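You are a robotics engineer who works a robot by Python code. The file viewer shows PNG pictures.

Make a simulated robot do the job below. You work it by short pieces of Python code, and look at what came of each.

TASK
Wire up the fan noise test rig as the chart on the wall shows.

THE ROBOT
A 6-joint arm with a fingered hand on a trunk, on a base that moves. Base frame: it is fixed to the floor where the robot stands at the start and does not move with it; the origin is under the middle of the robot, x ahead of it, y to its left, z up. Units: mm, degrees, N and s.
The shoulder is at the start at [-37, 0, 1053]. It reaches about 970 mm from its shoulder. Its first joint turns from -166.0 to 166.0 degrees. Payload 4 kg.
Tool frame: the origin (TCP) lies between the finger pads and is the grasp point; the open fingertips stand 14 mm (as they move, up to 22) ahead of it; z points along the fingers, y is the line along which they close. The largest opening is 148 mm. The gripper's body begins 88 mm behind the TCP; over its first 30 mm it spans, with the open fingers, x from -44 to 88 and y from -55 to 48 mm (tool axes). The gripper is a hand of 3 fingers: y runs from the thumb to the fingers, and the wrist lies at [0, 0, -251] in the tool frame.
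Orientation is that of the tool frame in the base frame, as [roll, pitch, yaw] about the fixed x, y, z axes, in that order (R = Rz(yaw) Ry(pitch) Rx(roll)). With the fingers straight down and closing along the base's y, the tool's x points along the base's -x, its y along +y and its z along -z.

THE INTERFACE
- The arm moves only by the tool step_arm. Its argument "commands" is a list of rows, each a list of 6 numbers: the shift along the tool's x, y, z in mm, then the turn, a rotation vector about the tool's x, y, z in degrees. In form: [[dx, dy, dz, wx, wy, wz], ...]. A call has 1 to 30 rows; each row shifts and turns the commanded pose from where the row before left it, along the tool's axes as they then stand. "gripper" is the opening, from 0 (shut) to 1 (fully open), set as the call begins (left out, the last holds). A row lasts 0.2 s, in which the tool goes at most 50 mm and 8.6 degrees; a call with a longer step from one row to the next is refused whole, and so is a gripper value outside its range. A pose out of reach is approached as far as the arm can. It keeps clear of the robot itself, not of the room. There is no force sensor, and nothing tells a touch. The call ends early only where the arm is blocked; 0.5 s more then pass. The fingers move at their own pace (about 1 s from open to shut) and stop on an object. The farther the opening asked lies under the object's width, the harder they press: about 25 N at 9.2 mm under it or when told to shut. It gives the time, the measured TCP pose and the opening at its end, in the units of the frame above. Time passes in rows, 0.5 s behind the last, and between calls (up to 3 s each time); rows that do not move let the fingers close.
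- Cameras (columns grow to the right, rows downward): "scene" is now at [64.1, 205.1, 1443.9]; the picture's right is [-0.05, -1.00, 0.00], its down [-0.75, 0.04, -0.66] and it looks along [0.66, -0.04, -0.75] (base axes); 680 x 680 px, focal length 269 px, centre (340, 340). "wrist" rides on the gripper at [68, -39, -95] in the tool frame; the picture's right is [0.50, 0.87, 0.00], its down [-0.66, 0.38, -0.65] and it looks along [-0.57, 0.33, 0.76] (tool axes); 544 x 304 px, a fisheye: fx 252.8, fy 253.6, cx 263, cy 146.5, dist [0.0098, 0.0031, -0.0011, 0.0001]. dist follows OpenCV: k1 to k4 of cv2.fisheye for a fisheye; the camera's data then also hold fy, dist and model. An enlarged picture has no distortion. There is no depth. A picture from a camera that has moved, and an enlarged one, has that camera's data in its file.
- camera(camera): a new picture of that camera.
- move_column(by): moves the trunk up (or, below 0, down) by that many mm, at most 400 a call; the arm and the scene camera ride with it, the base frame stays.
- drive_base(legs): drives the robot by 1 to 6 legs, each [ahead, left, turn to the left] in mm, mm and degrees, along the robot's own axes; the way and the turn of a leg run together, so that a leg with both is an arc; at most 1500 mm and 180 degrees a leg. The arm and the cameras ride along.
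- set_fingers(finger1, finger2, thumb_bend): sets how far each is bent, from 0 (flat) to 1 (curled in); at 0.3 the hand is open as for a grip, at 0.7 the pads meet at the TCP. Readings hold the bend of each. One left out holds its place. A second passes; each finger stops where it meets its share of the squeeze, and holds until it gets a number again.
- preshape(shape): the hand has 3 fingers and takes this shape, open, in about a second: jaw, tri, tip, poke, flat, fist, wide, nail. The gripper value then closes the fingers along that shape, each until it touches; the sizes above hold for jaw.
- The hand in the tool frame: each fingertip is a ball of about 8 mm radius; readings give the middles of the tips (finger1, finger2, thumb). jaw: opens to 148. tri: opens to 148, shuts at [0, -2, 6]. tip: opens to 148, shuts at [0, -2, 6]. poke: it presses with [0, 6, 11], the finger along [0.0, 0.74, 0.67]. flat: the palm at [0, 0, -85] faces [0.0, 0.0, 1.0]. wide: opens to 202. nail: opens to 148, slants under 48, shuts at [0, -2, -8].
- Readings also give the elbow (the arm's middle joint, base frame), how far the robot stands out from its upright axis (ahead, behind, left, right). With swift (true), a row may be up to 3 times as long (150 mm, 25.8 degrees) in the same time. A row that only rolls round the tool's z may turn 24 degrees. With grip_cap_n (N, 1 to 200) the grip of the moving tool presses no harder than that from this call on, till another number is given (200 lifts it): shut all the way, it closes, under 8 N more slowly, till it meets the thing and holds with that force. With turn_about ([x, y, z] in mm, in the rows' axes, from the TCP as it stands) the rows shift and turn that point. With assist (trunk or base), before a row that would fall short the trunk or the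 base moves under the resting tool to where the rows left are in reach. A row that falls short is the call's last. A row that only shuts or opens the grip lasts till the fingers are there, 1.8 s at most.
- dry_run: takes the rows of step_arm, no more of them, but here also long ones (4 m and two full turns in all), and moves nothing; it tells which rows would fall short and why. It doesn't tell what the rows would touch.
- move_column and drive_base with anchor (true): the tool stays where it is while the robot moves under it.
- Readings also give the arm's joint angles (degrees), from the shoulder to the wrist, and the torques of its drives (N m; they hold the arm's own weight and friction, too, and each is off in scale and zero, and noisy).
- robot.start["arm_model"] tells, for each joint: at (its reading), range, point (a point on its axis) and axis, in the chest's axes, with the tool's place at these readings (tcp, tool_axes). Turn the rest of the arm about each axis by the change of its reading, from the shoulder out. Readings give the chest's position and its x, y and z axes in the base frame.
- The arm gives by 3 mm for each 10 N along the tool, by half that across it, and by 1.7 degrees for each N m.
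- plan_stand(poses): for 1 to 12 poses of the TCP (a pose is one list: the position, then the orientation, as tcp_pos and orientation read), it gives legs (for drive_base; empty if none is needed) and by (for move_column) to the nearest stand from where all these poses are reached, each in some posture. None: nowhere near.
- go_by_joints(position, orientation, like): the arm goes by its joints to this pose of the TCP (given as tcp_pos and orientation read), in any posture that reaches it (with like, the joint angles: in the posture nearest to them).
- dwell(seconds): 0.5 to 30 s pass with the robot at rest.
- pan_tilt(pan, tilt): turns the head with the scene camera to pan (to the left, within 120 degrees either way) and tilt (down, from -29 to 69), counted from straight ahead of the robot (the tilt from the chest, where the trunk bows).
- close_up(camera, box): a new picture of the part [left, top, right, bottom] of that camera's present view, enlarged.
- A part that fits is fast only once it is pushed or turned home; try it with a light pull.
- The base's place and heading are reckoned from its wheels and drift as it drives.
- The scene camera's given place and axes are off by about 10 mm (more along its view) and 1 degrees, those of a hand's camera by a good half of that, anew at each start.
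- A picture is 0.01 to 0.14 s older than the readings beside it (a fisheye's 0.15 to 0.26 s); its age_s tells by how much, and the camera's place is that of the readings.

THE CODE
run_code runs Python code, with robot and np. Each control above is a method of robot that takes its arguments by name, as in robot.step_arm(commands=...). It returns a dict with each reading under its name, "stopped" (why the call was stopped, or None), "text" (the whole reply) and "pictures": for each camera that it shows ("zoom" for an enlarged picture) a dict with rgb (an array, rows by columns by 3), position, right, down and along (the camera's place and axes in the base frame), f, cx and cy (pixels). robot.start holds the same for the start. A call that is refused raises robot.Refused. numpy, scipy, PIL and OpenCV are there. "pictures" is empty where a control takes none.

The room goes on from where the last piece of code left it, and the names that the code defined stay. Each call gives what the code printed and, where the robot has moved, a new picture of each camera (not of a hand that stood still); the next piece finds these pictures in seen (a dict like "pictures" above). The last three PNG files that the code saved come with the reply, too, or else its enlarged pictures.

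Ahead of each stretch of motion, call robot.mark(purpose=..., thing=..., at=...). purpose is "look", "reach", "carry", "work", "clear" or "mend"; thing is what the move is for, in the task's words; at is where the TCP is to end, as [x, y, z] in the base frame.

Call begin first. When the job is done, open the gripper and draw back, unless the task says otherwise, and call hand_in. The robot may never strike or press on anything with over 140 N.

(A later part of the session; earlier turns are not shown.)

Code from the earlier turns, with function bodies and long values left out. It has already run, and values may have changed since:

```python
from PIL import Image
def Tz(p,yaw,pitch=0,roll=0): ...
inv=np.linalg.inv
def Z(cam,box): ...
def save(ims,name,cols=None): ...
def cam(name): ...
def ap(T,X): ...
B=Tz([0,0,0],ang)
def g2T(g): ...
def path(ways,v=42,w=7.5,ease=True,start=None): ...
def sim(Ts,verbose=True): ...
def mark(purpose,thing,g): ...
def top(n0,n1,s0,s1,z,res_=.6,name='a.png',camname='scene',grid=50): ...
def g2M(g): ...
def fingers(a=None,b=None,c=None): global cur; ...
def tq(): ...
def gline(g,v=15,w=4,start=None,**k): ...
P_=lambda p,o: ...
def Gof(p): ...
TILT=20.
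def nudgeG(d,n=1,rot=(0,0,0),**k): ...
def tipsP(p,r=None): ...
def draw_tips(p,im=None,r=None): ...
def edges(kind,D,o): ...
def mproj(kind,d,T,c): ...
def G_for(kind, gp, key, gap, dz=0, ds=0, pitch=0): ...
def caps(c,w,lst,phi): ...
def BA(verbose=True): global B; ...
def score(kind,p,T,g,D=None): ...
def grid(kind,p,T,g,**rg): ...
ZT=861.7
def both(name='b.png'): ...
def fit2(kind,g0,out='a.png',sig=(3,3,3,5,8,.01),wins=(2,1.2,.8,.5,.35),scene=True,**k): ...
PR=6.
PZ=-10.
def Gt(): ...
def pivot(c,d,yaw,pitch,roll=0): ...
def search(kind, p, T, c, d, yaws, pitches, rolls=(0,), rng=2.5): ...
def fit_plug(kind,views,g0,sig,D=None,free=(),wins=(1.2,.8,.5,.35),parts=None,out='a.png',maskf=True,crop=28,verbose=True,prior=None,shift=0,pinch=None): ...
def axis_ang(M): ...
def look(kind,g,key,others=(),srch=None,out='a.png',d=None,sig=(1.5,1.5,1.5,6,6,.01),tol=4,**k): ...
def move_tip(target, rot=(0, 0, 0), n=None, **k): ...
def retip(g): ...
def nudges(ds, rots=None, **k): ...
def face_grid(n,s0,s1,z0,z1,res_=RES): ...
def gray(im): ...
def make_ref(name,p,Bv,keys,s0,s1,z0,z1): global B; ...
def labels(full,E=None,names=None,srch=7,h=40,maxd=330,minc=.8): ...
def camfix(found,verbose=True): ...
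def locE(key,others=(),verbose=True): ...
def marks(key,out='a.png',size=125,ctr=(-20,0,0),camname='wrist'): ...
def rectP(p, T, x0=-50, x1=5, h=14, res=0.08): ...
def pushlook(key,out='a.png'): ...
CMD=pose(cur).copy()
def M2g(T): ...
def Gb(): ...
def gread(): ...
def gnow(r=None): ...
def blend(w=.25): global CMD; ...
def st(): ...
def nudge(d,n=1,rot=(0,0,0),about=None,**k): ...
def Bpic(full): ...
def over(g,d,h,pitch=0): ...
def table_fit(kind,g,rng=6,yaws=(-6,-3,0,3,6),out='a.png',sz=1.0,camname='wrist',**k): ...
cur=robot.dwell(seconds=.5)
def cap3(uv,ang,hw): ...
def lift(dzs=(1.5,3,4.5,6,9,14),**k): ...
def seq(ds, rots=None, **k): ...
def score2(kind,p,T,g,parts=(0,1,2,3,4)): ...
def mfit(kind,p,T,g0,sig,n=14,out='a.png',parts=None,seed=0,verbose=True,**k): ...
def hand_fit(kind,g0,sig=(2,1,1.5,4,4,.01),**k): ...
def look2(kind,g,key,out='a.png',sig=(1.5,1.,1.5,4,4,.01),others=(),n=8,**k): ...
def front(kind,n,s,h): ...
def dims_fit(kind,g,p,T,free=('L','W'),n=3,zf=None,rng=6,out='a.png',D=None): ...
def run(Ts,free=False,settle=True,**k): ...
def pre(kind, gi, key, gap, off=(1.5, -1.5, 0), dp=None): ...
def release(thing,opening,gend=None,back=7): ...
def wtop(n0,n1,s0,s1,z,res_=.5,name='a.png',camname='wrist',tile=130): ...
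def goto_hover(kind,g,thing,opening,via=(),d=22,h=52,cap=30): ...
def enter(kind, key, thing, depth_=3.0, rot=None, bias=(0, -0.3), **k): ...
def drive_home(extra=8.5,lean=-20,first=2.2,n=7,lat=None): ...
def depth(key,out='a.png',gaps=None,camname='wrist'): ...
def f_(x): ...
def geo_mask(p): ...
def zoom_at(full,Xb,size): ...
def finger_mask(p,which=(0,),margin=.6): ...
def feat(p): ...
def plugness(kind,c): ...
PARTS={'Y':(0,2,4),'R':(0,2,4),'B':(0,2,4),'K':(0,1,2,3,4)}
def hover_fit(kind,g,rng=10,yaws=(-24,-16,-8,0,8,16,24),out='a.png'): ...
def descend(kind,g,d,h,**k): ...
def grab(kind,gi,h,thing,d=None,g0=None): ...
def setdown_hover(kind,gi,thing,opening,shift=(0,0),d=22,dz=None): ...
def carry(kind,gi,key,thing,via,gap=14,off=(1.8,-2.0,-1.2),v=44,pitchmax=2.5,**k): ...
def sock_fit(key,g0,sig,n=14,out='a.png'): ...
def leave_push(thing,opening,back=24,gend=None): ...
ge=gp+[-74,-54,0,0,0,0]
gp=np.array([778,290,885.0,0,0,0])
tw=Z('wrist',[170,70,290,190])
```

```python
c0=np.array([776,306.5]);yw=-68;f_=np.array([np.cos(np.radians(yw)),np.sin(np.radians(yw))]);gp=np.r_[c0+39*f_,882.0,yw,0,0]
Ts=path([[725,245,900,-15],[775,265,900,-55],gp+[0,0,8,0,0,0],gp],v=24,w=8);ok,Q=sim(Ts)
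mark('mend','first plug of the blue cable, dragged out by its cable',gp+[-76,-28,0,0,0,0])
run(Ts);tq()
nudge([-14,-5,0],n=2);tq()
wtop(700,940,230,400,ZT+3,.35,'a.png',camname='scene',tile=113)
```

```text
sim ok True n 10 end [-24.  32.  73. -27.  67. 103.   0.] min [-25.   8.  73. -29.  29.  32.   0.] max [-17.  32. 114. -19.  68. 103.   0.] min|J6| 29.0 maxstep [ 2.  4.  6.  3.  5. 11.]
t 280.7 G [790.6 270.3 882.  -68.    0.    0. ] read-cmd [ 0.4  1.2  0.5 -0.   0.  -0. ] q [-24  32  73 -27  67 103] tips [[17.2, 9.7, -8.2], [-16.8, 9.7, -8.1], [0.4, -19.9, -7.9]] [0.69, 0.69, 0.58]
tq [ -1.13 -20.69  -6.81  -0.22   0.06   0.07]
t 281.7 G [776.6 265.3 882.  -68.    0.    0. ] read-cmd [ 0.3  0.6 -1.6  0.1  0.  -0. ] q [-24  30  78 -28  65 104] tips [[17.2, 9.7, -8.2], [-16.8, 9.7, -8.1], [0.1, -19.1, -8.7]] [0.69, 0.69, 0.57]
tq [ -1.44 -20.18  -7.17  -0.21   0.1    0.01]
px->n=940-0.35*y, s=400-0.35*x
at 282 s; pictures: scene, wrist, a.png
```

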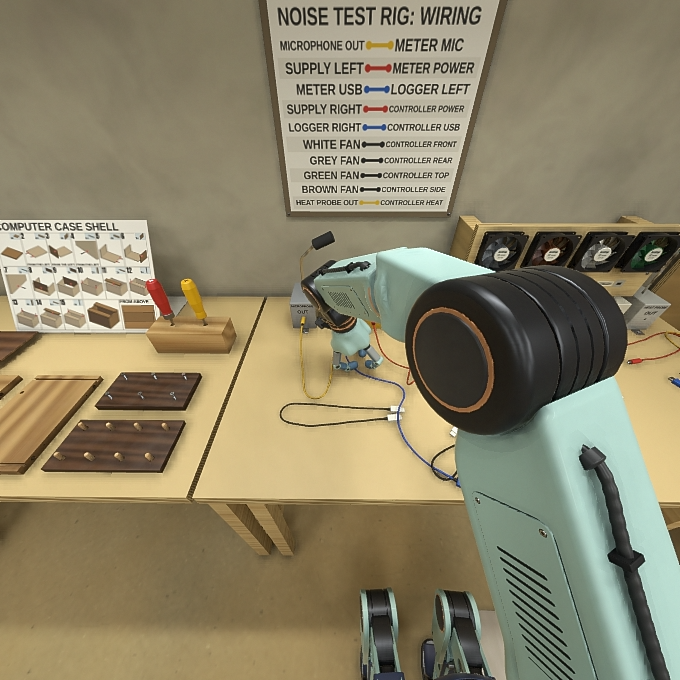

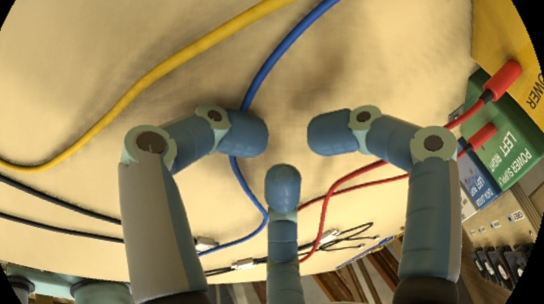

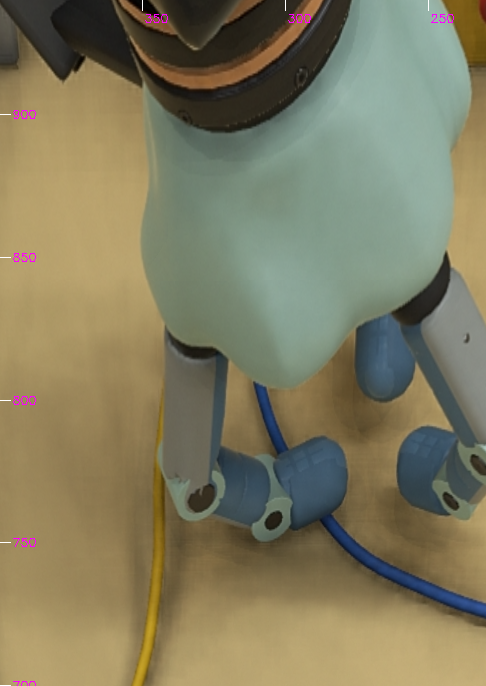

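```python
gline(gnow()+[-68,-22,0,0,0,0],v=14,settle=False);tq()
gB=np.array([828,299,865.6,10,0,0]);gh=over(gB,22,52)
mark('reach','first plug of the blue cable',over(gB,22,5))
g=gnow();run(path([g+[4,2,22,6,0,0],gh],v=24,w=8),free=True,settle=False,grip_cap_n=30)
fingers(None,1.0,None);blend(.3)
wtop(740,900,220,380,ZT+3,.3,'b.png',tile=110)
g1=hover_fit('B',gB,rng=16)
```

```text
t 283.5 G [708.6 243.3 882.  -68.    0.    0. ] read-cmd [ 0.4 -0.8  0.4  0.3  0.2 -0. ] q [-25  19  96 -30  58 109] tips [[17.2, 9.7, -8.2], [-16.8, 9.7, -8.1], [0.8, -19.6, -8.1]] [0.69, 0.69, 0.58]
tq [ -1.01 -16.46  -6.39  -0.1    0.25   0.01]
t 286.4 G [806.4 295.6 917.5  10.    0.   -0.1] read-cmd [ 0.1  1.2 -0.3  0.1  0.2 -0.1] q [-19  20  87 -10  42  14] tips [[17.2, 9.7, -8.2], [-16.8, 9.7, -8.1], [0.8, -19.6, -8.1]] [0.69, 0.69, 0.57]
t 287.7 G [806.4 295.6 917.5  10.    0.   -0.1] read-cmd [ 0.1  1.1 -0.3 -0.1  0.2 -0.1] q [-19  20  87 -10  42  14] tips [[17.2, 9.7, -8.2], [-16.8, 9.7, -8.1], [0.2, 27.1, -39.1]] [0.69, 0.69, 1.0]
tips in G [[4.1, 17.2, -0.4], [4.1, -16.8, -0.5], [9.9, 0.2, 34.6]]
px->n=900-0.3*y, s=380-0.3*x
B g [816.98 320.26 868.    32.53   0.     0.  ] score 2.27 sd [2.01 0.46 2.18 0.63 0.02 0.02]
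table by vision 863.6
at 288 s; pictures: scene, wrist, b.png, a.png
```

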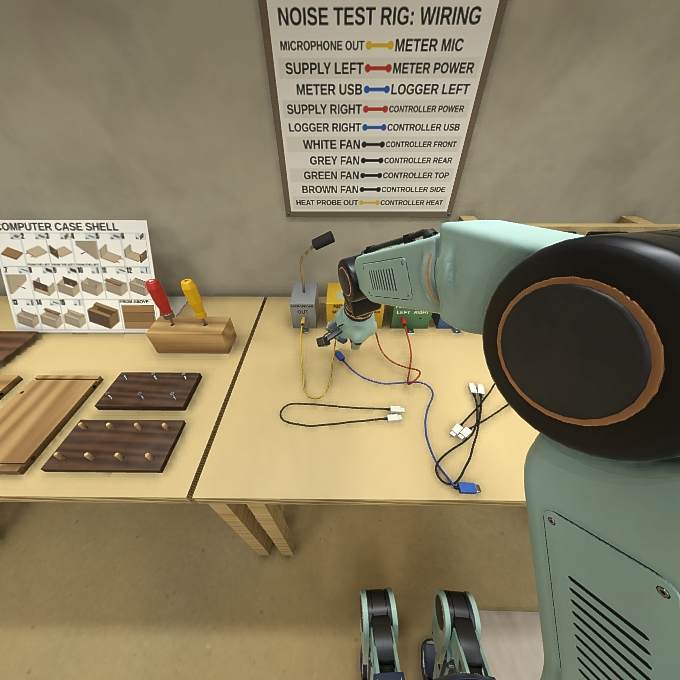

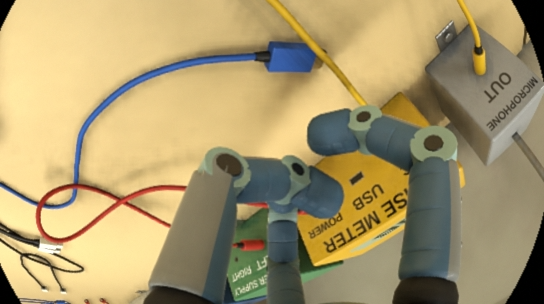

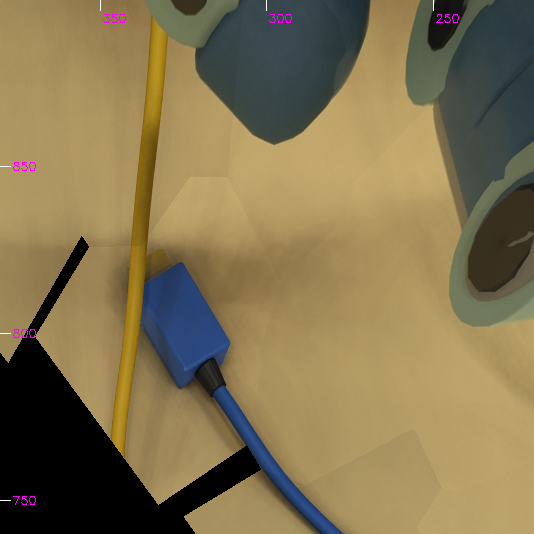

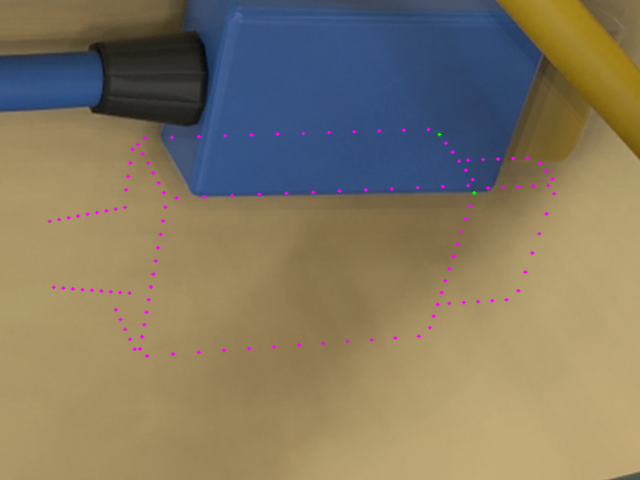

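```python
g1=hover_fit('B',np.array([813,333,865.6,30,0,0]),rng=6,yaws=(-6,0,6),out='b.png')
ctr=ap(g2M(g1),[-17,0,4.45]);yw=22;Rm=g2M([0,0,0,yw,0,0])[:3,:3]
gp=np.r_[ctr-Rm@[4.1,17.2,-.4]+[0,0,8.7-1.6],yw,0,0];print(gp)
mark('mend','first plug of the blue cable, slid clear of the yellow cable',gp+[-10,-36,0,0,0,0])
run(path([gp+[0,0,10,0,0,0],gp],v=18),settle=True);tq()
gline(gnow()+[-10,-36,0,0,0,0],v=12,settle=False);tq()
gB=g1+[-10,-36,0,-5,0,0];g=gnow();run(path([g+[0,3,14,0,0,0],over(gB,22,46)],v=22),free=True)
g1=hover_fit('B',gB,rng=14)
```

```text
B g [812.46 333.22 866.31  30.87   0.     0.  ] score 6.33 sd [0.15 0.06 0.19 0.12 0.02 0.02]
table by vision 861.9
[800.51 307.01 878.26  22.     0.     0.  ]
t 289.2 G [800.5 307.  878.3  22.    0.    0. ] read-cmd [-0.9 -0.1  0.7 -0.  -0.2  0.1] q [-18  22  91  -3  36  -3] tips [[17.1, 10.1, -8.5], [-16.8, 9.7, -8.1], [0.0, 27.9, -38.5]] [0.69, 0.69, 1.0]
tq [ -0.51 -17.52  -6.29  -0.06  -0.07   0.05]
t 290.6 G [790.5 271.  878.3  22.    0.    0. ] read-cmd [ 0.3  0.3 -0.8 -0.  -0.1  0. ] q [-14  20  95   0  34  -8] tips [[16.4, 9.8, -8.5], [-16.8, 9.7, -8.1], [-0.2, 28.0, -39.9]] [0.69, 0.69, 1.0]
tq [ -0.35 -18.76  -6.6    0.04  -0.34   0.01]
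t 291.5 G [783.  287.8 912.2  25.9  -0.   -0. ] read-cmd [ 1.   0.7 -0.2 -0.  -0.2  0. ] q [-16  17  93   1  38 -11] tips [[16.4, 9.8, -8.5], [-16.8, 9.7, -8.1], [-0.1, 27.1, -39.2]] [0.69, 0.69, 1.0]
B g [787.31 309.29 865.07  34.37   0.     0.  ] score 3.53 sd [0.78 0.09 1.   0.29 0.02 0.02]
table by vision 860.6
at 292 s; pictures: scene, wrist, b.png, a.png
```

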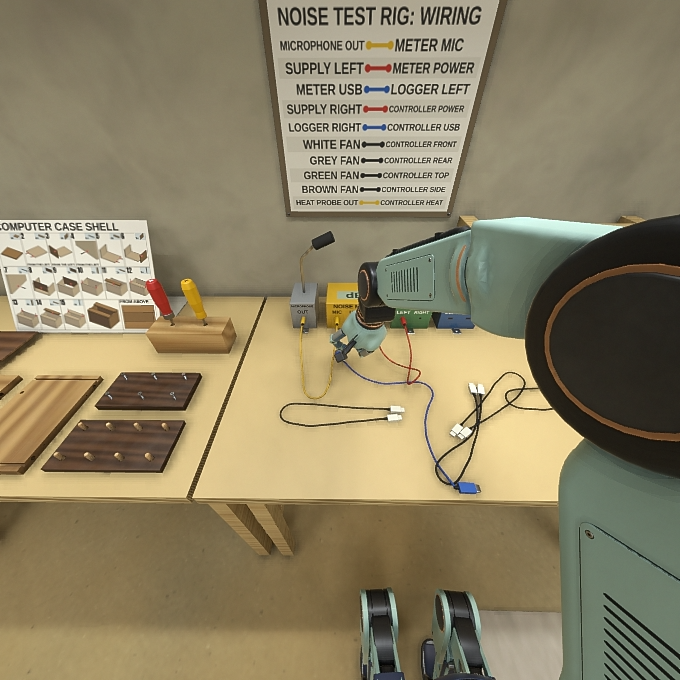

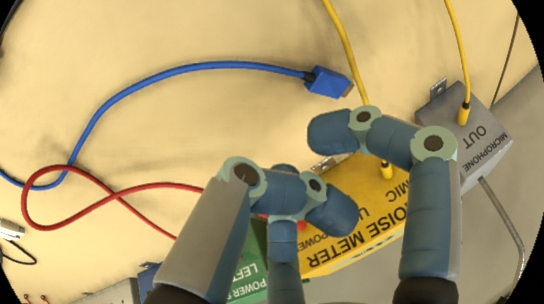

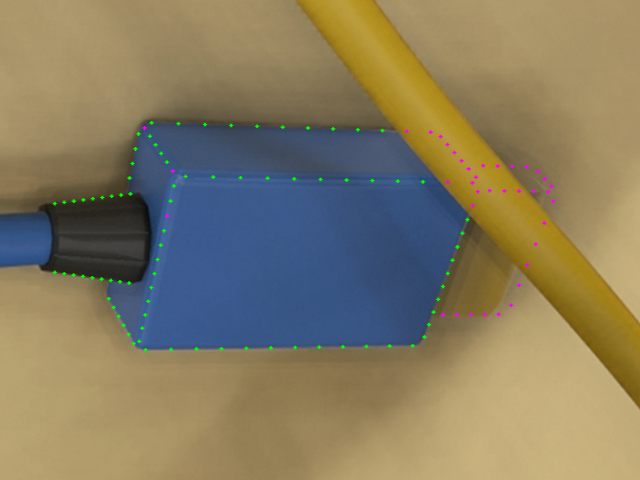

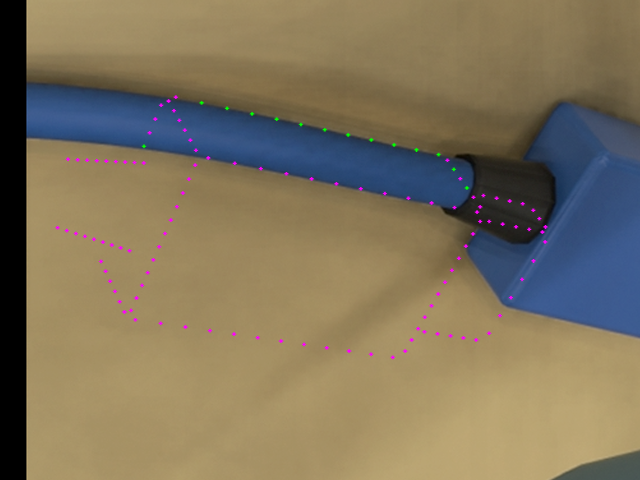

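```python
g1=hover_fit('B',np.array([815,326,865.6,22,0,0]),rng=9,yaws=(-12,-6,0,6,12),out='b.png')
wtop(740,860,270,380,ZT+4,.2,'a.png',tile=100)
s=cam('scene');q=zoom_at(s,ap(B,[800,335,ZT+4]),45);save(q,'c.png')
```

```text
B g [811.97 333.48 865.93  31.32   0.     0.  ] score 6.6 sd [0.22 0.05 0.19 0.1  0.02 0.02]
table by vision 861.5
px->n=860-0.2*y, s=380-0.2*x
at 292 s; pictures: b.png, a.png, c.png
```

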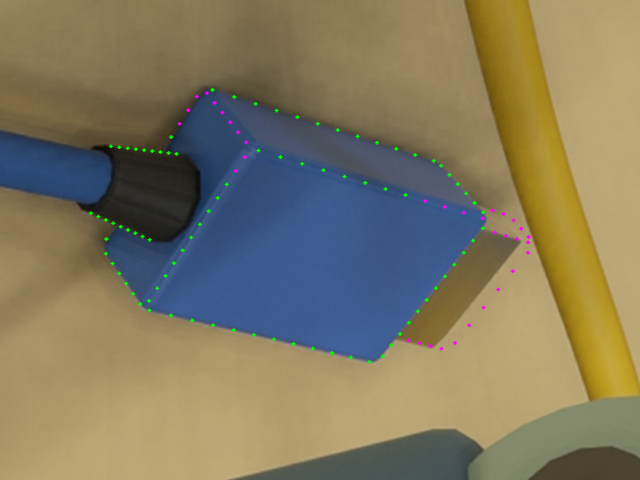

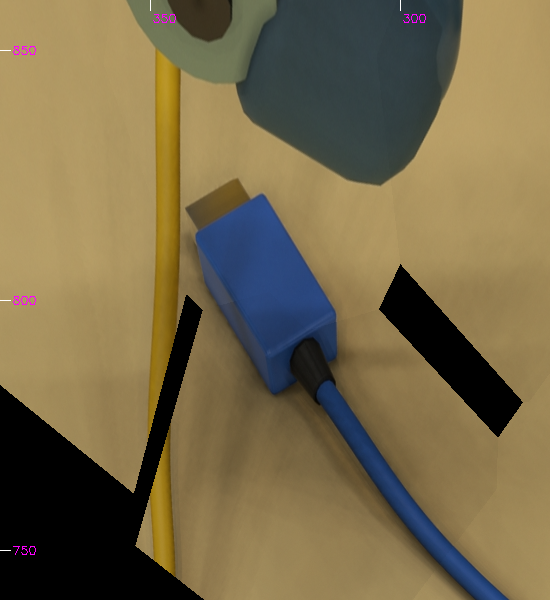

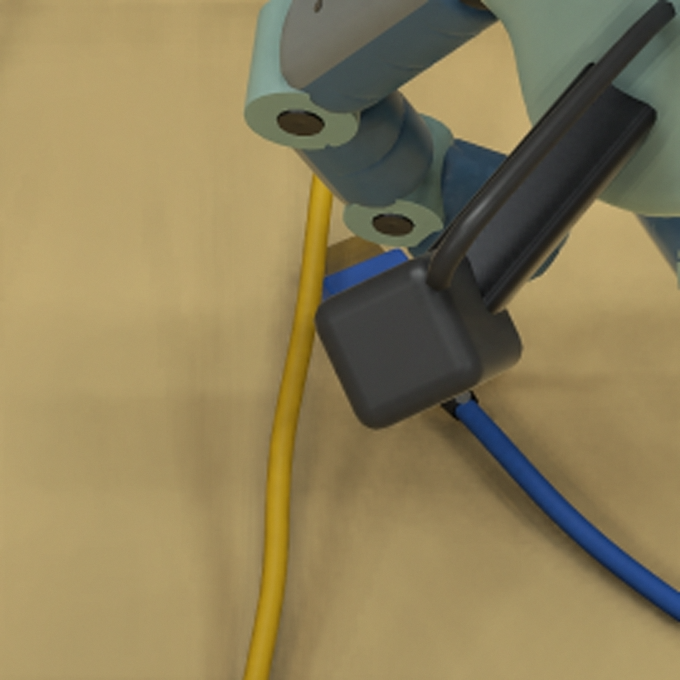

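```python
gf=over(g1,23,7.4);left=g2M(g1)[:3,1]
mark('reach','first plug of the blue cable',over(g1,23,5.7))
W=[gf+np.r_[-19*left+[0,0,22],0,0,0],gf+np.r_[-17*left+[0,0,9.5],0,0,0],gf+np.r_[-8*left+[0,0,8.6],0,0,0],gf+np.r_[-.3*left+[0,0,8.6],0,0,0],gf+[0,0,4,0,0,0],gf]
run([CMD,g2T((gnow()+W[0])/2)]+[g2T(w) for w in W]);tq()
gi=hand_fit('B',[23,0,-7.4,0,0,0],sig=(1.5,1.5,1.5,2.5,.01,.01),n=6,parts=PARTS['B'])
```

```text
t 293.5 G [792.3 321.5 873.3  31.3   0.    0. ] read-cmd [-0.9  0.2 -0.3  0.1  0.1  0. ] q [-18  23  91   2  36 -16] tips [[16.4, 9.8, -8.5], [-16.8, 9.7, -8.1], [-0.1, 27.1, -39.2]] [0.69, 0.69, 1.0]
tq [ -1.28 -18.79  -7.12   0.09  -0.31   0.07]
B g [24.41 -1.48 -7.8  -0.38  0.    0.  ] score 5.13 sd [0.26 0.23 0.19 0.21 0.02 0.02]
at 294 s; pictures: scene, wrist, a.png
```

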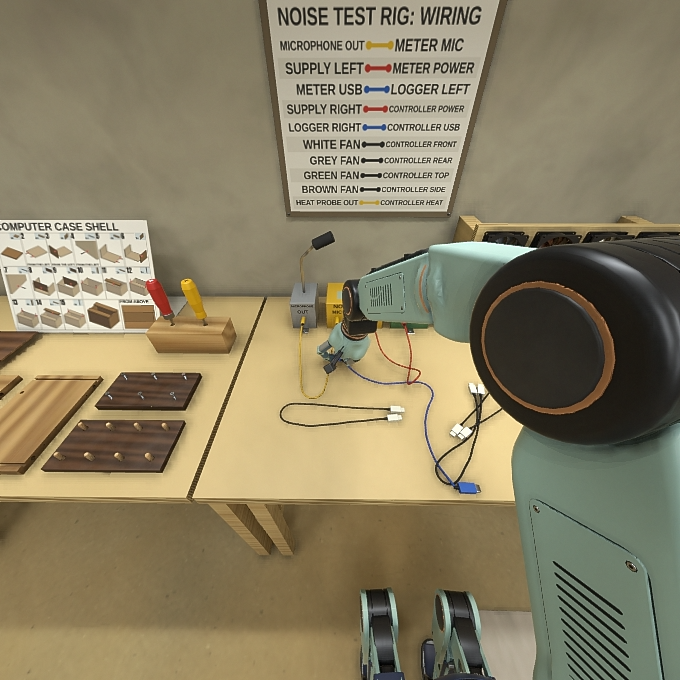

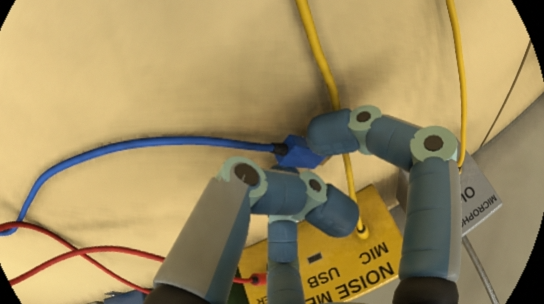

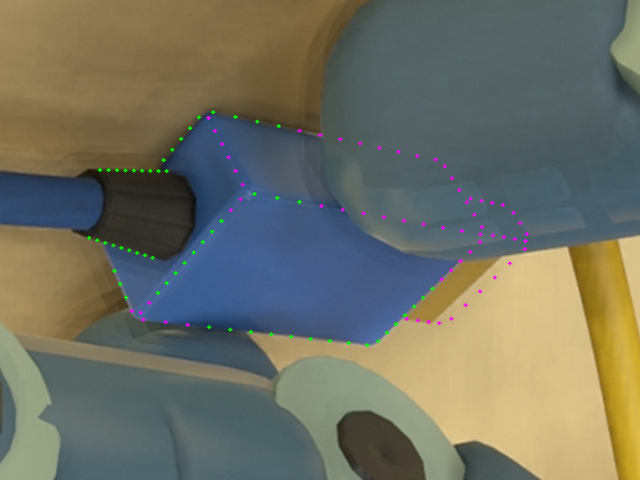

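```python
gi=grab('B',gi,5.7,'first plug of the blue cable',d=24)
```

```text
t 294.1 G [793.4 320.6 871.2  31.3   0.    0. ] read-cmd [-0.8  2.6 -0.   0.1  0.1  0. ] q [-18  23  91   2  35 -16] tips [[16.4, 9.8, -8.5], [-16.8, 9.7, -8.1], [0.1, 28.5, -40.0]] [0.69, 0.69, 1.0]
tq [ -0.95 -19.7   -6.89   0.06  -0.4    0.03]
t 295.1 G [793.4 320.6 871.2  31.3   0.    0. ] read-cmd [-0.7  2.5  0.5  0.1 -0.1  0. ] q [-18  23  91   2  35 -16] tips [[15.4, 4.5, -9.3], [-14.0, 3.7, -10.0], [0.1, 28.5, -40.0]] [0.72, 0.72, 1.0]
tips in G [[-1.2, 15.4, -1.2], [-2.2, -14.0, -0.8], [10.9, 0.1, 35.9]]
tq [ -1.01 -18.95  -6.4    0.13  -0.1    0.06]
t 296.2 G [793.4 320.6 883.2  31.3   0.    0. ] read-cmd [-1.3 -0.7 -0.5  0.2 -0.1  0.1] q [-18  22  90   2  37 -16] tips [[14.9, 0.2, -8.9], [-12.0, 7.0, -9.9], [0.0, 28.0, -39.0]] [0.72, 0.72, 1.0]
tq [ -1.16 -19.05  -7.34   0.08  -0.29   0.04]
[[-5.1, 14.9, -3.0], [1.0, -12.0, 0.2], [10.8, 0.0, 34.8]]
B g [18.68  0.29 -5.22 10.69 -3.41 -3.51] score 3.17 sd [0.69 0.94 0.46 1.64 0.63 1.64]
tips in plug [[-20.5, 18.5, 4.6], [-19.3, -9.2, 6.1]]
at 296 s; pictures: scene, wrist, a.png
```

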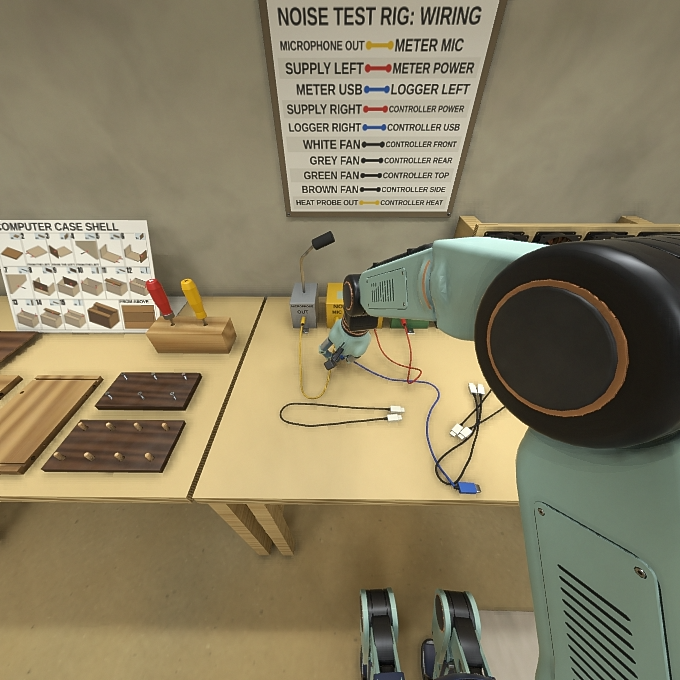

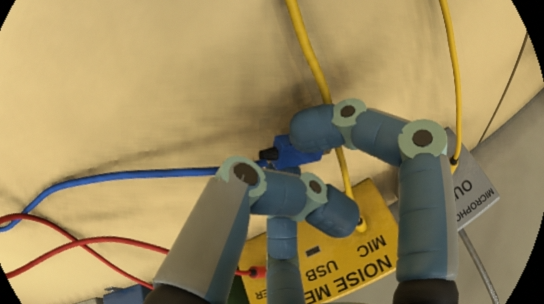

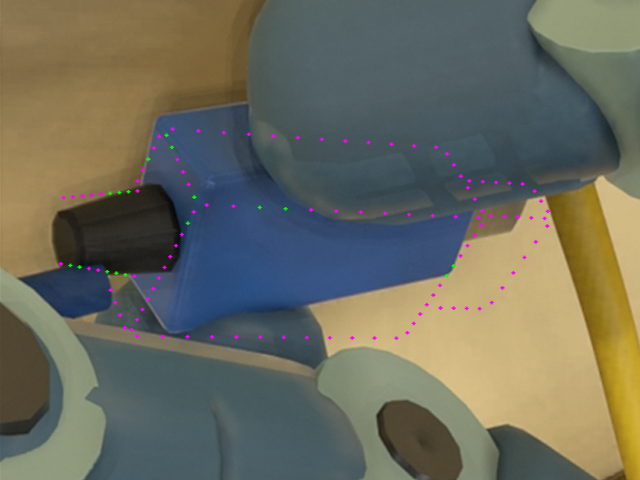

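```python
import inspect
names=['gnow','gread','Gb','blend','st','tq','run','path','sim','gline','nudge','nudgeG','seq','lift','fingers','mark','g2T','g2M','M2g','over','front','goto_hover','hover_fit','descend','grab','setdown_hover','pre','carry','enter','drive_home','release','leave_push','cam','Z','zoom_at','save','both','top','wtop','table_fit','dims_fit','hand_fit','mfit','look2','move_tip','sock_fit','depth','marks','pushlook','locE','labels','camfix','make_ref','measure','add_view','add_obs','BA','Bpic','arcleg','fk','ik','qnow']
print(TILT,PR,PZ)
gi=hand_fit('B',[17,7,-5,20,-3,0],sig=(2,2,2,6,5,5),parts=PARTS['B'],n=14)
both('b.png')
print(gnow(), M2g(Gb()@g2M(gi)))
```

```text
20.0 6.0 -10.0
B g [16.8   7.26 -5.94 22.69 -0.38  1.02] score 4.75 sd [0.54 0.44 0.39 0.5  0.5  0.9 ]
[793.36 320.61 883.23  31.32   0.     0.  ] [803.94 335.54 877.29  54.01  -0.38   1.02]
at 296 s; pictures: a.png, b.png
```

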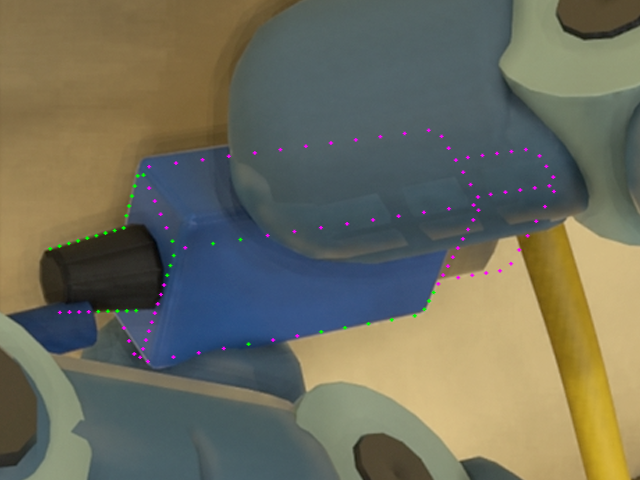

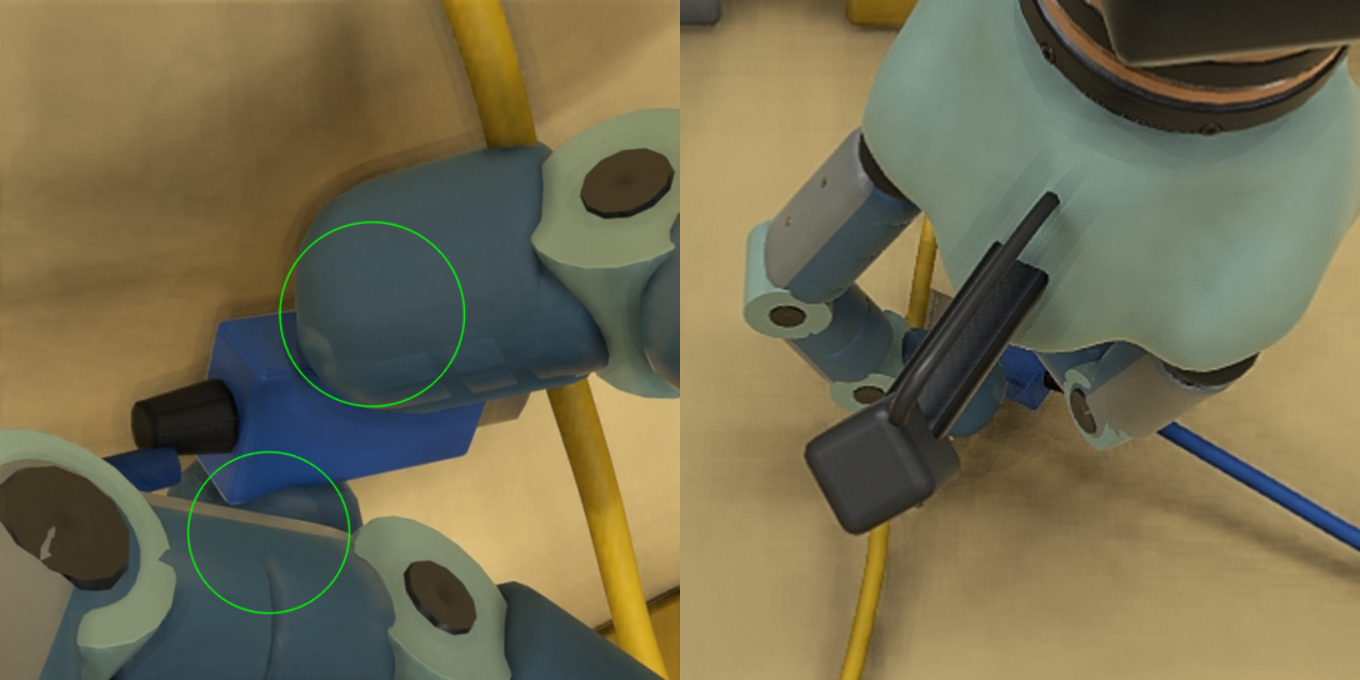

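```python
top(440,940,-150,570,ZT+3,.6,'a.png')
f=cam('wrist');Image.fromarray(f['rgb']).resize((1088,608)).save('b.png')
f=cam('scene');Image.fromarray(f['rgb']).save('c.png')
```

```text
px->n=940-0.6*y, s=570-0.6*x
at 296 s; pictures: a.png, b.png, c.png
```

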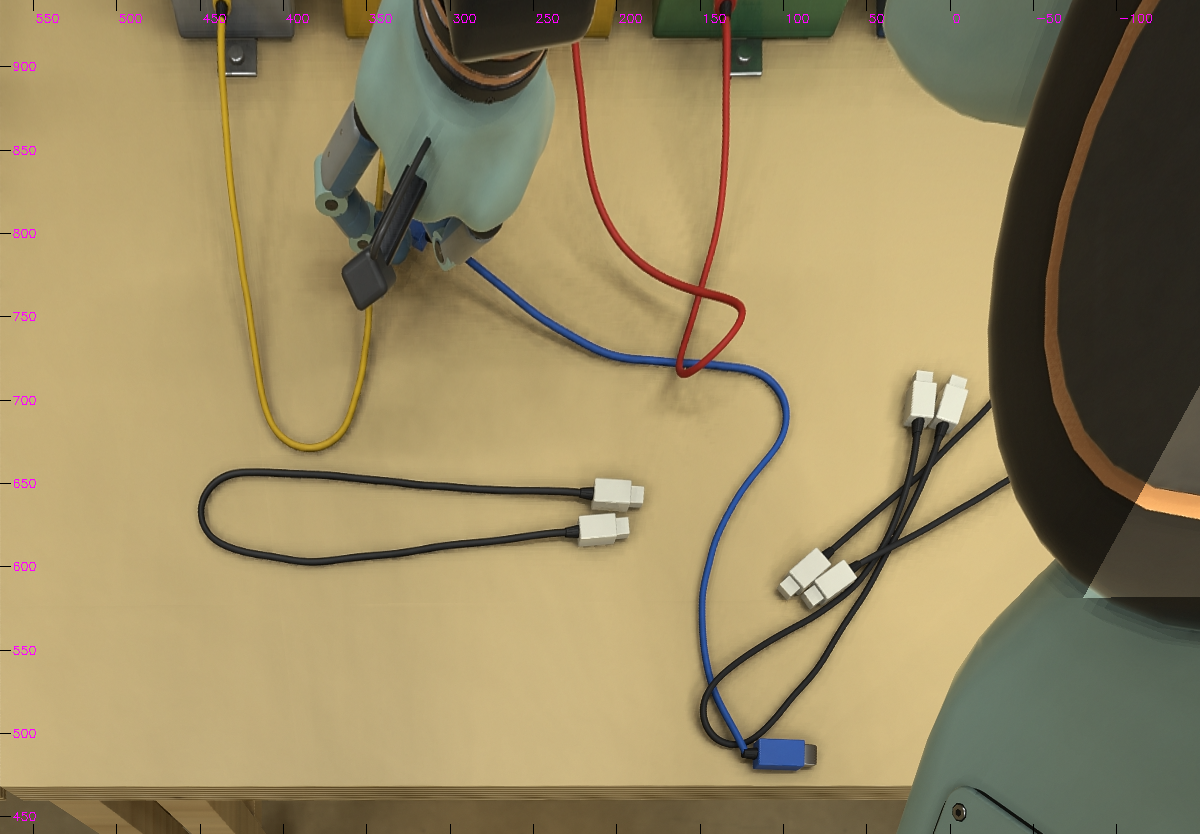

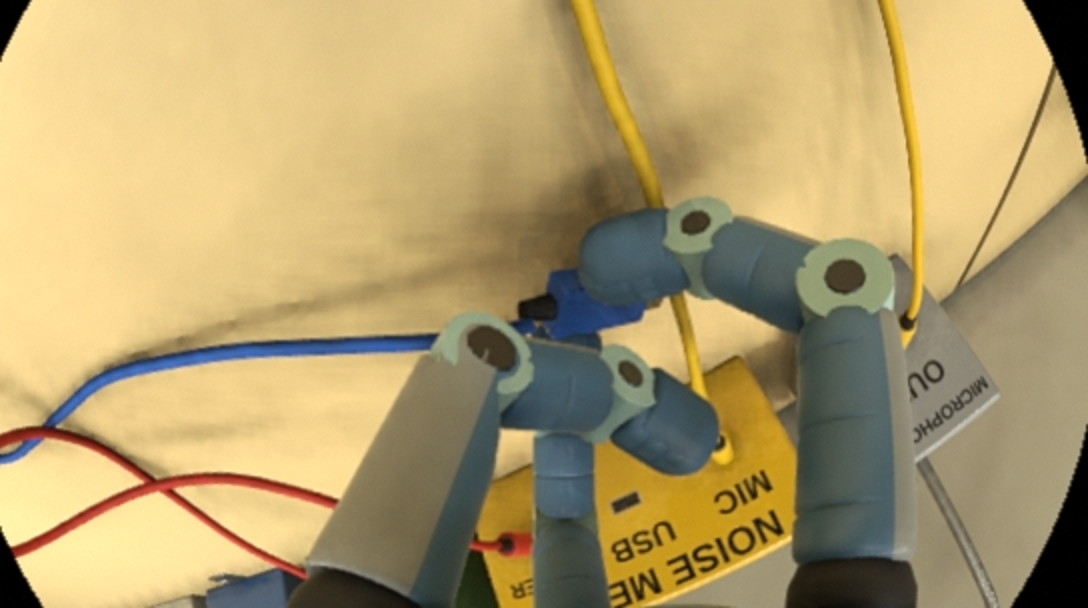

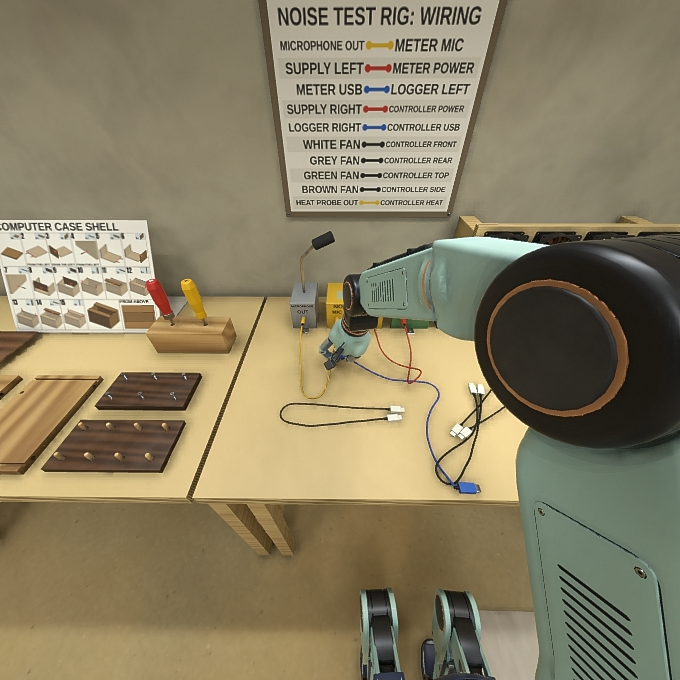

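```python
P=Tz([843,286,861.2+4.45+.6],35)
gt=M2g(P@inv(g2M([gi[0],gi[1],gi[2],gi[3],0,0])));print(gt)
g=gnow();Ts=path([[(g[0]+gt[0])/2-4,(g[1]+gt[1])/2-4,882,(g[3]+gt[3])/2,0,0],gt+[0,0,4,0,0,0],gt],v=22,w=7);sim(Ts)
mark('mend','blue USB plug',gt);run(Ts);tq()
gi=hand_fit('B',gi,sig=(2,2,1.5,5,3,3),parts=PARTS['B'],n=8);print(M2g(Gb()@g2M(gi)))
```

```text
[828.14 275.33 872.19  12.31   0.     0.  ]
sim ok True n 4 end [-15.  25.  86.  -6.  37.   6.   0.] min [-18.  22.  86.  -6.  37. -16.   0.] max [-15.  25.  91.   2.  38.   6.   0.] min|J6| 37.0 maxstep [1. 2. 3. 3. 1. 8.]
t 297.5 G [828.1 275.3 872.2  12.3   0.    0. ] read-cmd [-0.  -0.6  0.4 -0.1 -0.2  0. ] q [-15  25  87  -6  37   6] tips [[15.2, 0.1, -9.7], [-11.5, 8.3, -10.0], [0.0, 28.0, -39.0]] [0.73, 0.73, 1.0]
tq [ -0.83 -19.96  -6.65  -0.11  -0.25   0.1 ]
B g [16.59  7.54 -5.71 25.01 -1.71 -1.67] score 4.27 sd [0.92 1.13 0.89 1.22 0.76 1.51]
[842.74 286.24 866.48  37.32  -1.71  -1.67]
at 298 s; pictures: scene, wrist, a.png
```

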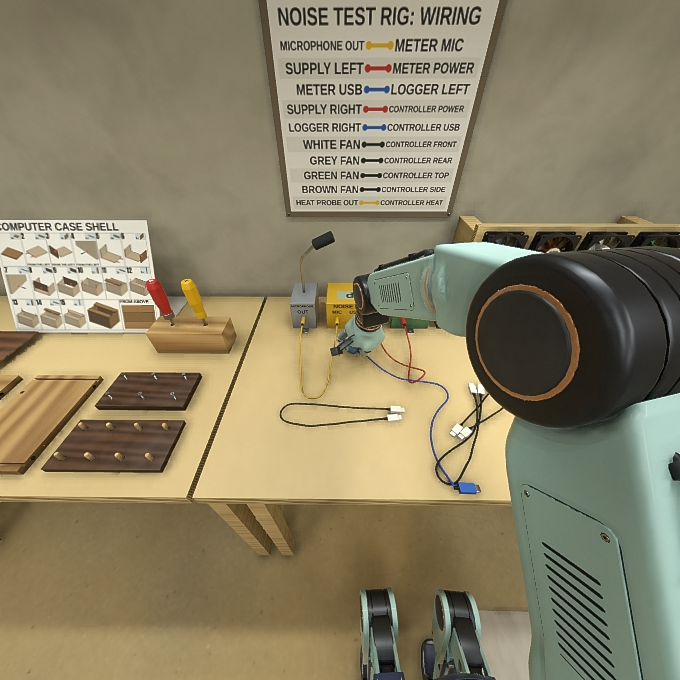

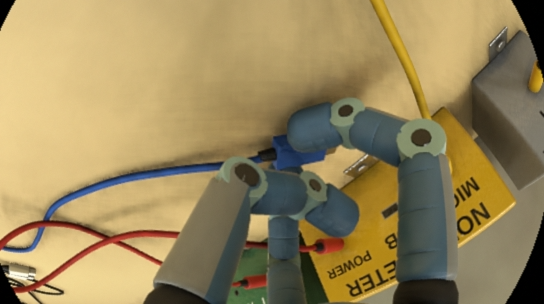

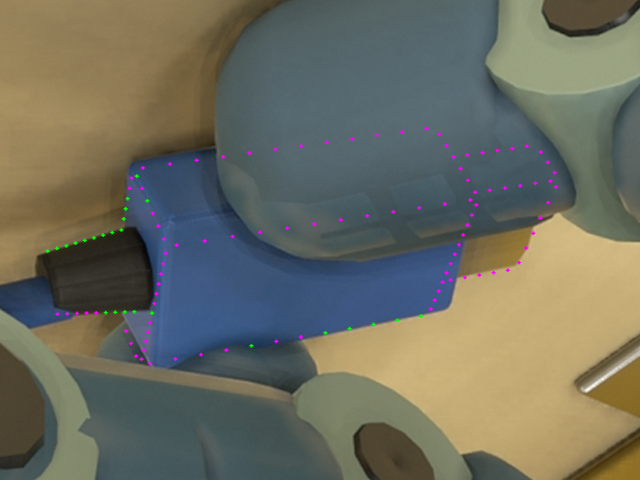

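```python
gpl=M2g(Gb()@g2M(gi));g_=np.r_[gpl[:2],861.2+4.45,gpl[3],0,0];gh=over(g_,22,44);g=gnow()
mark('mend','blue USB plug',over(g_,22,6))
run([CMD,g2T(g+[0,0,20,0,0,0])]+path([gh],start=g+[0,0,20,0,0,0],v=20,w=8,ease=False)[1:],gripper=.155,free=True,settle=False)
fingers(None,1.0,None);blend(.3);gp=hover_fit('B',g_,rng=10)
```

```text
t 298.9 G [825.3 273.1 909.8  37.3  -0.   -0. ] read-cmd [ 0.1  0.7  0.4  0.   0.  -0.1] q [-12  23  83   9  45 -32] tips [[17.3, 10.0, -8.4], [-16.8, 9.2, -8.3], [0.1, -18.8, -8.0]] [0.69, 0.69, 0.58]
t 300.0 G [825.3 273.1 909.8  37.3  -0.   -0. ] read-cmd [-0.1  0.7  0.3 -0.2  0.1 -0.1] q [-12  23  83   9  45 -32] tips [[17.3, 10.0, -8.4], [-16.8, 9.2, -8.3], [0.7, 25.4, -35.9]] [0.69, 0.69, 0.98]
tips in G [[4.3, 17.3, -0.1], [3.6, -16.8, -0.5], [9.4, 0.7, 31.0]]
B g [843.56 289.59 865.14  31.6    0.     0.  ] score 6.71 sd [0.19 0.04 0.18 0.1  0.02 0.02]
table by vision 860.7
at 300 s; pictures: scene, wrist, a.png
```

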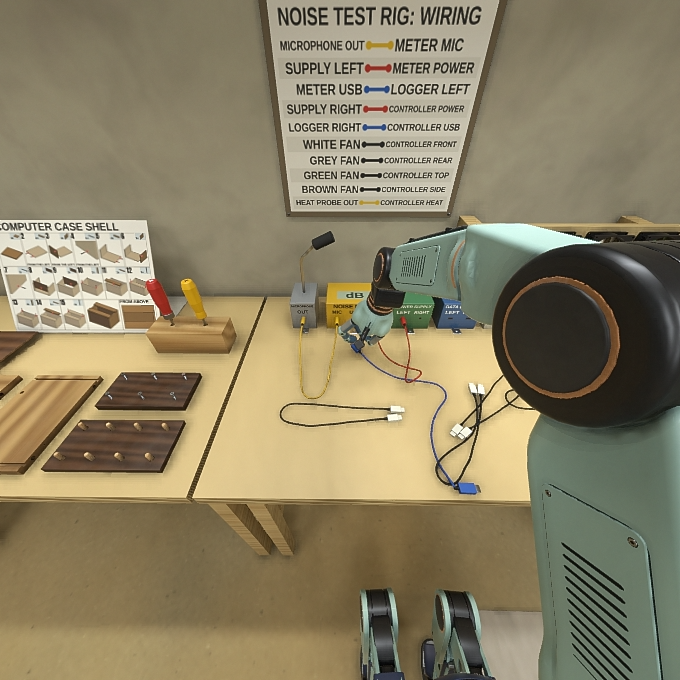

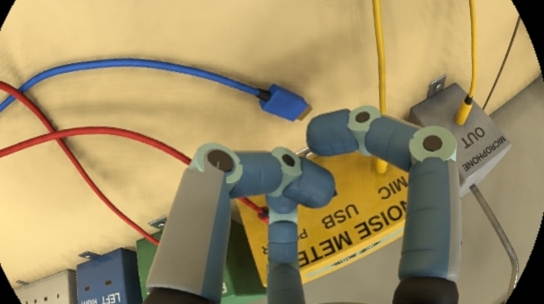

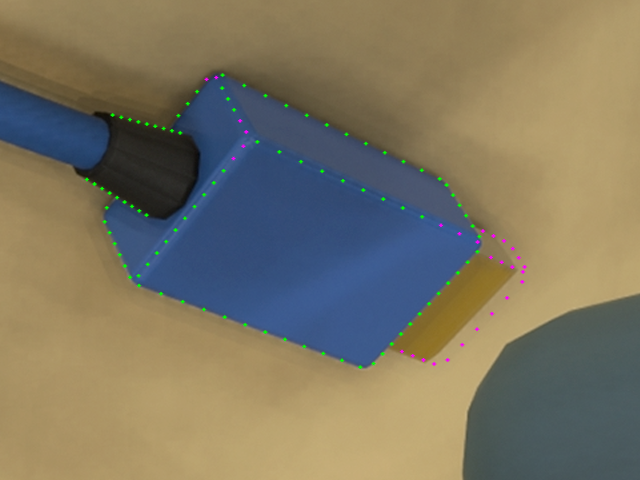

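```python
gi=descend('B',gp,22,7.8);print(ap(inv(Gt()),np.array(cur['fingertips'])).round(1).tolist())
```

```text
t 301.5 G [824.8 278.1 872.9  31.6   0.    0. ] read-cmd [-1.2 -1.   0.8 -0.1 -0.1  0. ] q [-13  25  86   7  38 -24] tips [[17.3, 10.0, -8.4], [-16.8, 9.2, -8.3], [0.0, 27.5, -39.8]] [0.69, 0.69, 1.0]
tq [ -1.04 -20.42  -7.04   0.11  -0.31   0.06]
B g [22.91  0.86 -7.31 -0.2   0.    0.  ] score 5.3 sd [0.25 0.23 0.19 0.21 0.02 0.02]
[[4.3, 17.3, -0.1], [3.6, -16.8, -0.5], [10.0, 0.0, 35.4]]
at 301 s; pictures: scene, wrist, a.png
```

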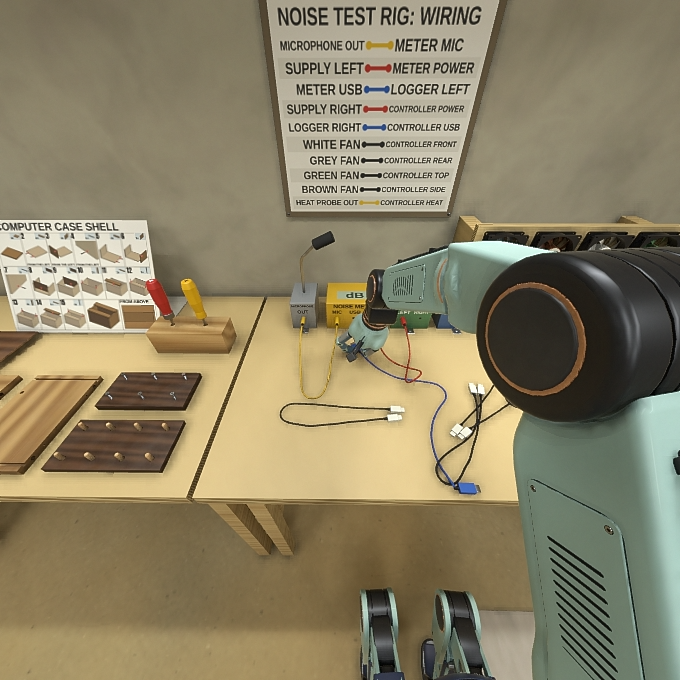

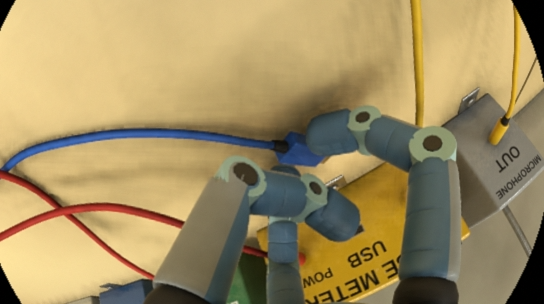

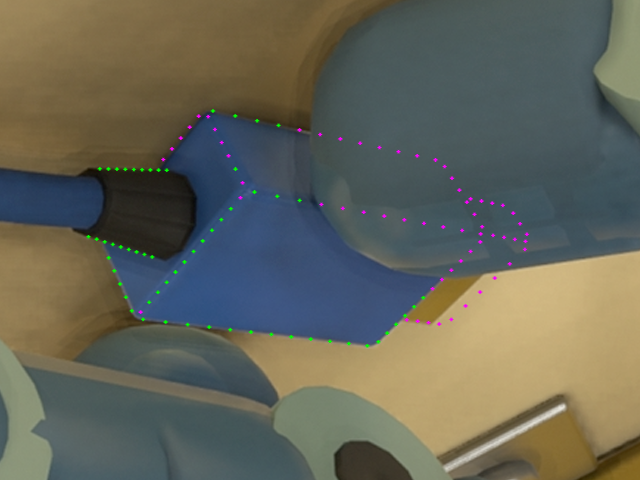

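```python
g2=gi.copy();g2[1]-=.2
gi=grab('B',g2,5.8,'blue USB plug',d=22)
```

```text
t 301.9 G [825.2 279.2 871.4  31.6   0.   -0. ] read-cmd [-2.1 -2.1  0.9 -0.1 -0.1  0. ] q [-13  25  86   6  38 -24] tips [[17.3, 10.0, -8.4], [-16.8, 9.2, -8.3], [0.1, 27.9, -38.7]] [0.69, 0.69, 1.0]
tq [ -0.95 -20.1   -7.07   0.06  -0.35   0.09]
t 302.9 G [825.2 279.2 871.4  31.6   0.   -0. ] read-cmd [-2.2 -2.2  1.3 -0.1  0.   0. ] q [-13  25  86   6  38 -24] tips [[12.9, 5.5, -10.0], [-16.0, 3.2, -9.2], [0.1, 27.9, -38.7]] [0.72, 0.72, 1.0]
tips in G [[-0.5, 12.9, -0.2], [-2.4, -16.0, -1.7], [10.8, 0.1, 34.5]]
tq [ -0.57 -19.75  -6.55   0.07  -0.22   0.07]
t 304.1 G [825.2 279.2 883.4  31.6   0.    0. ] read-cmd [-0.  -0.  -0.  -0.1 -0.   0.1] q [-13  25  85   6  40 -24] tips [[11.1, 7.6, -9.3], [-16.6, 0.4, -8.3], [-0.4, 28.4, -41.0]] [0.73, 0.72, 1.0]
tq [ -1.22 -20.28  -7.51   0.1   -0.27   0.09]
[[1.7, 11.1, -0.1], [-4.7, -16.6, -3.5], [10.4, -0.4, 36.8]]
B g [15.83  0.91 -3.93 -6.48 -1.55  2.07] score 3.35 sd [0.78 0.7  0.59 0.55 0.61 2.01]
tips in plug [[-15.0, 8.7, 3.9], [-18.4, -19.7, 1.6]]
at 304 s; pictures: scene, wrist, a.png
```

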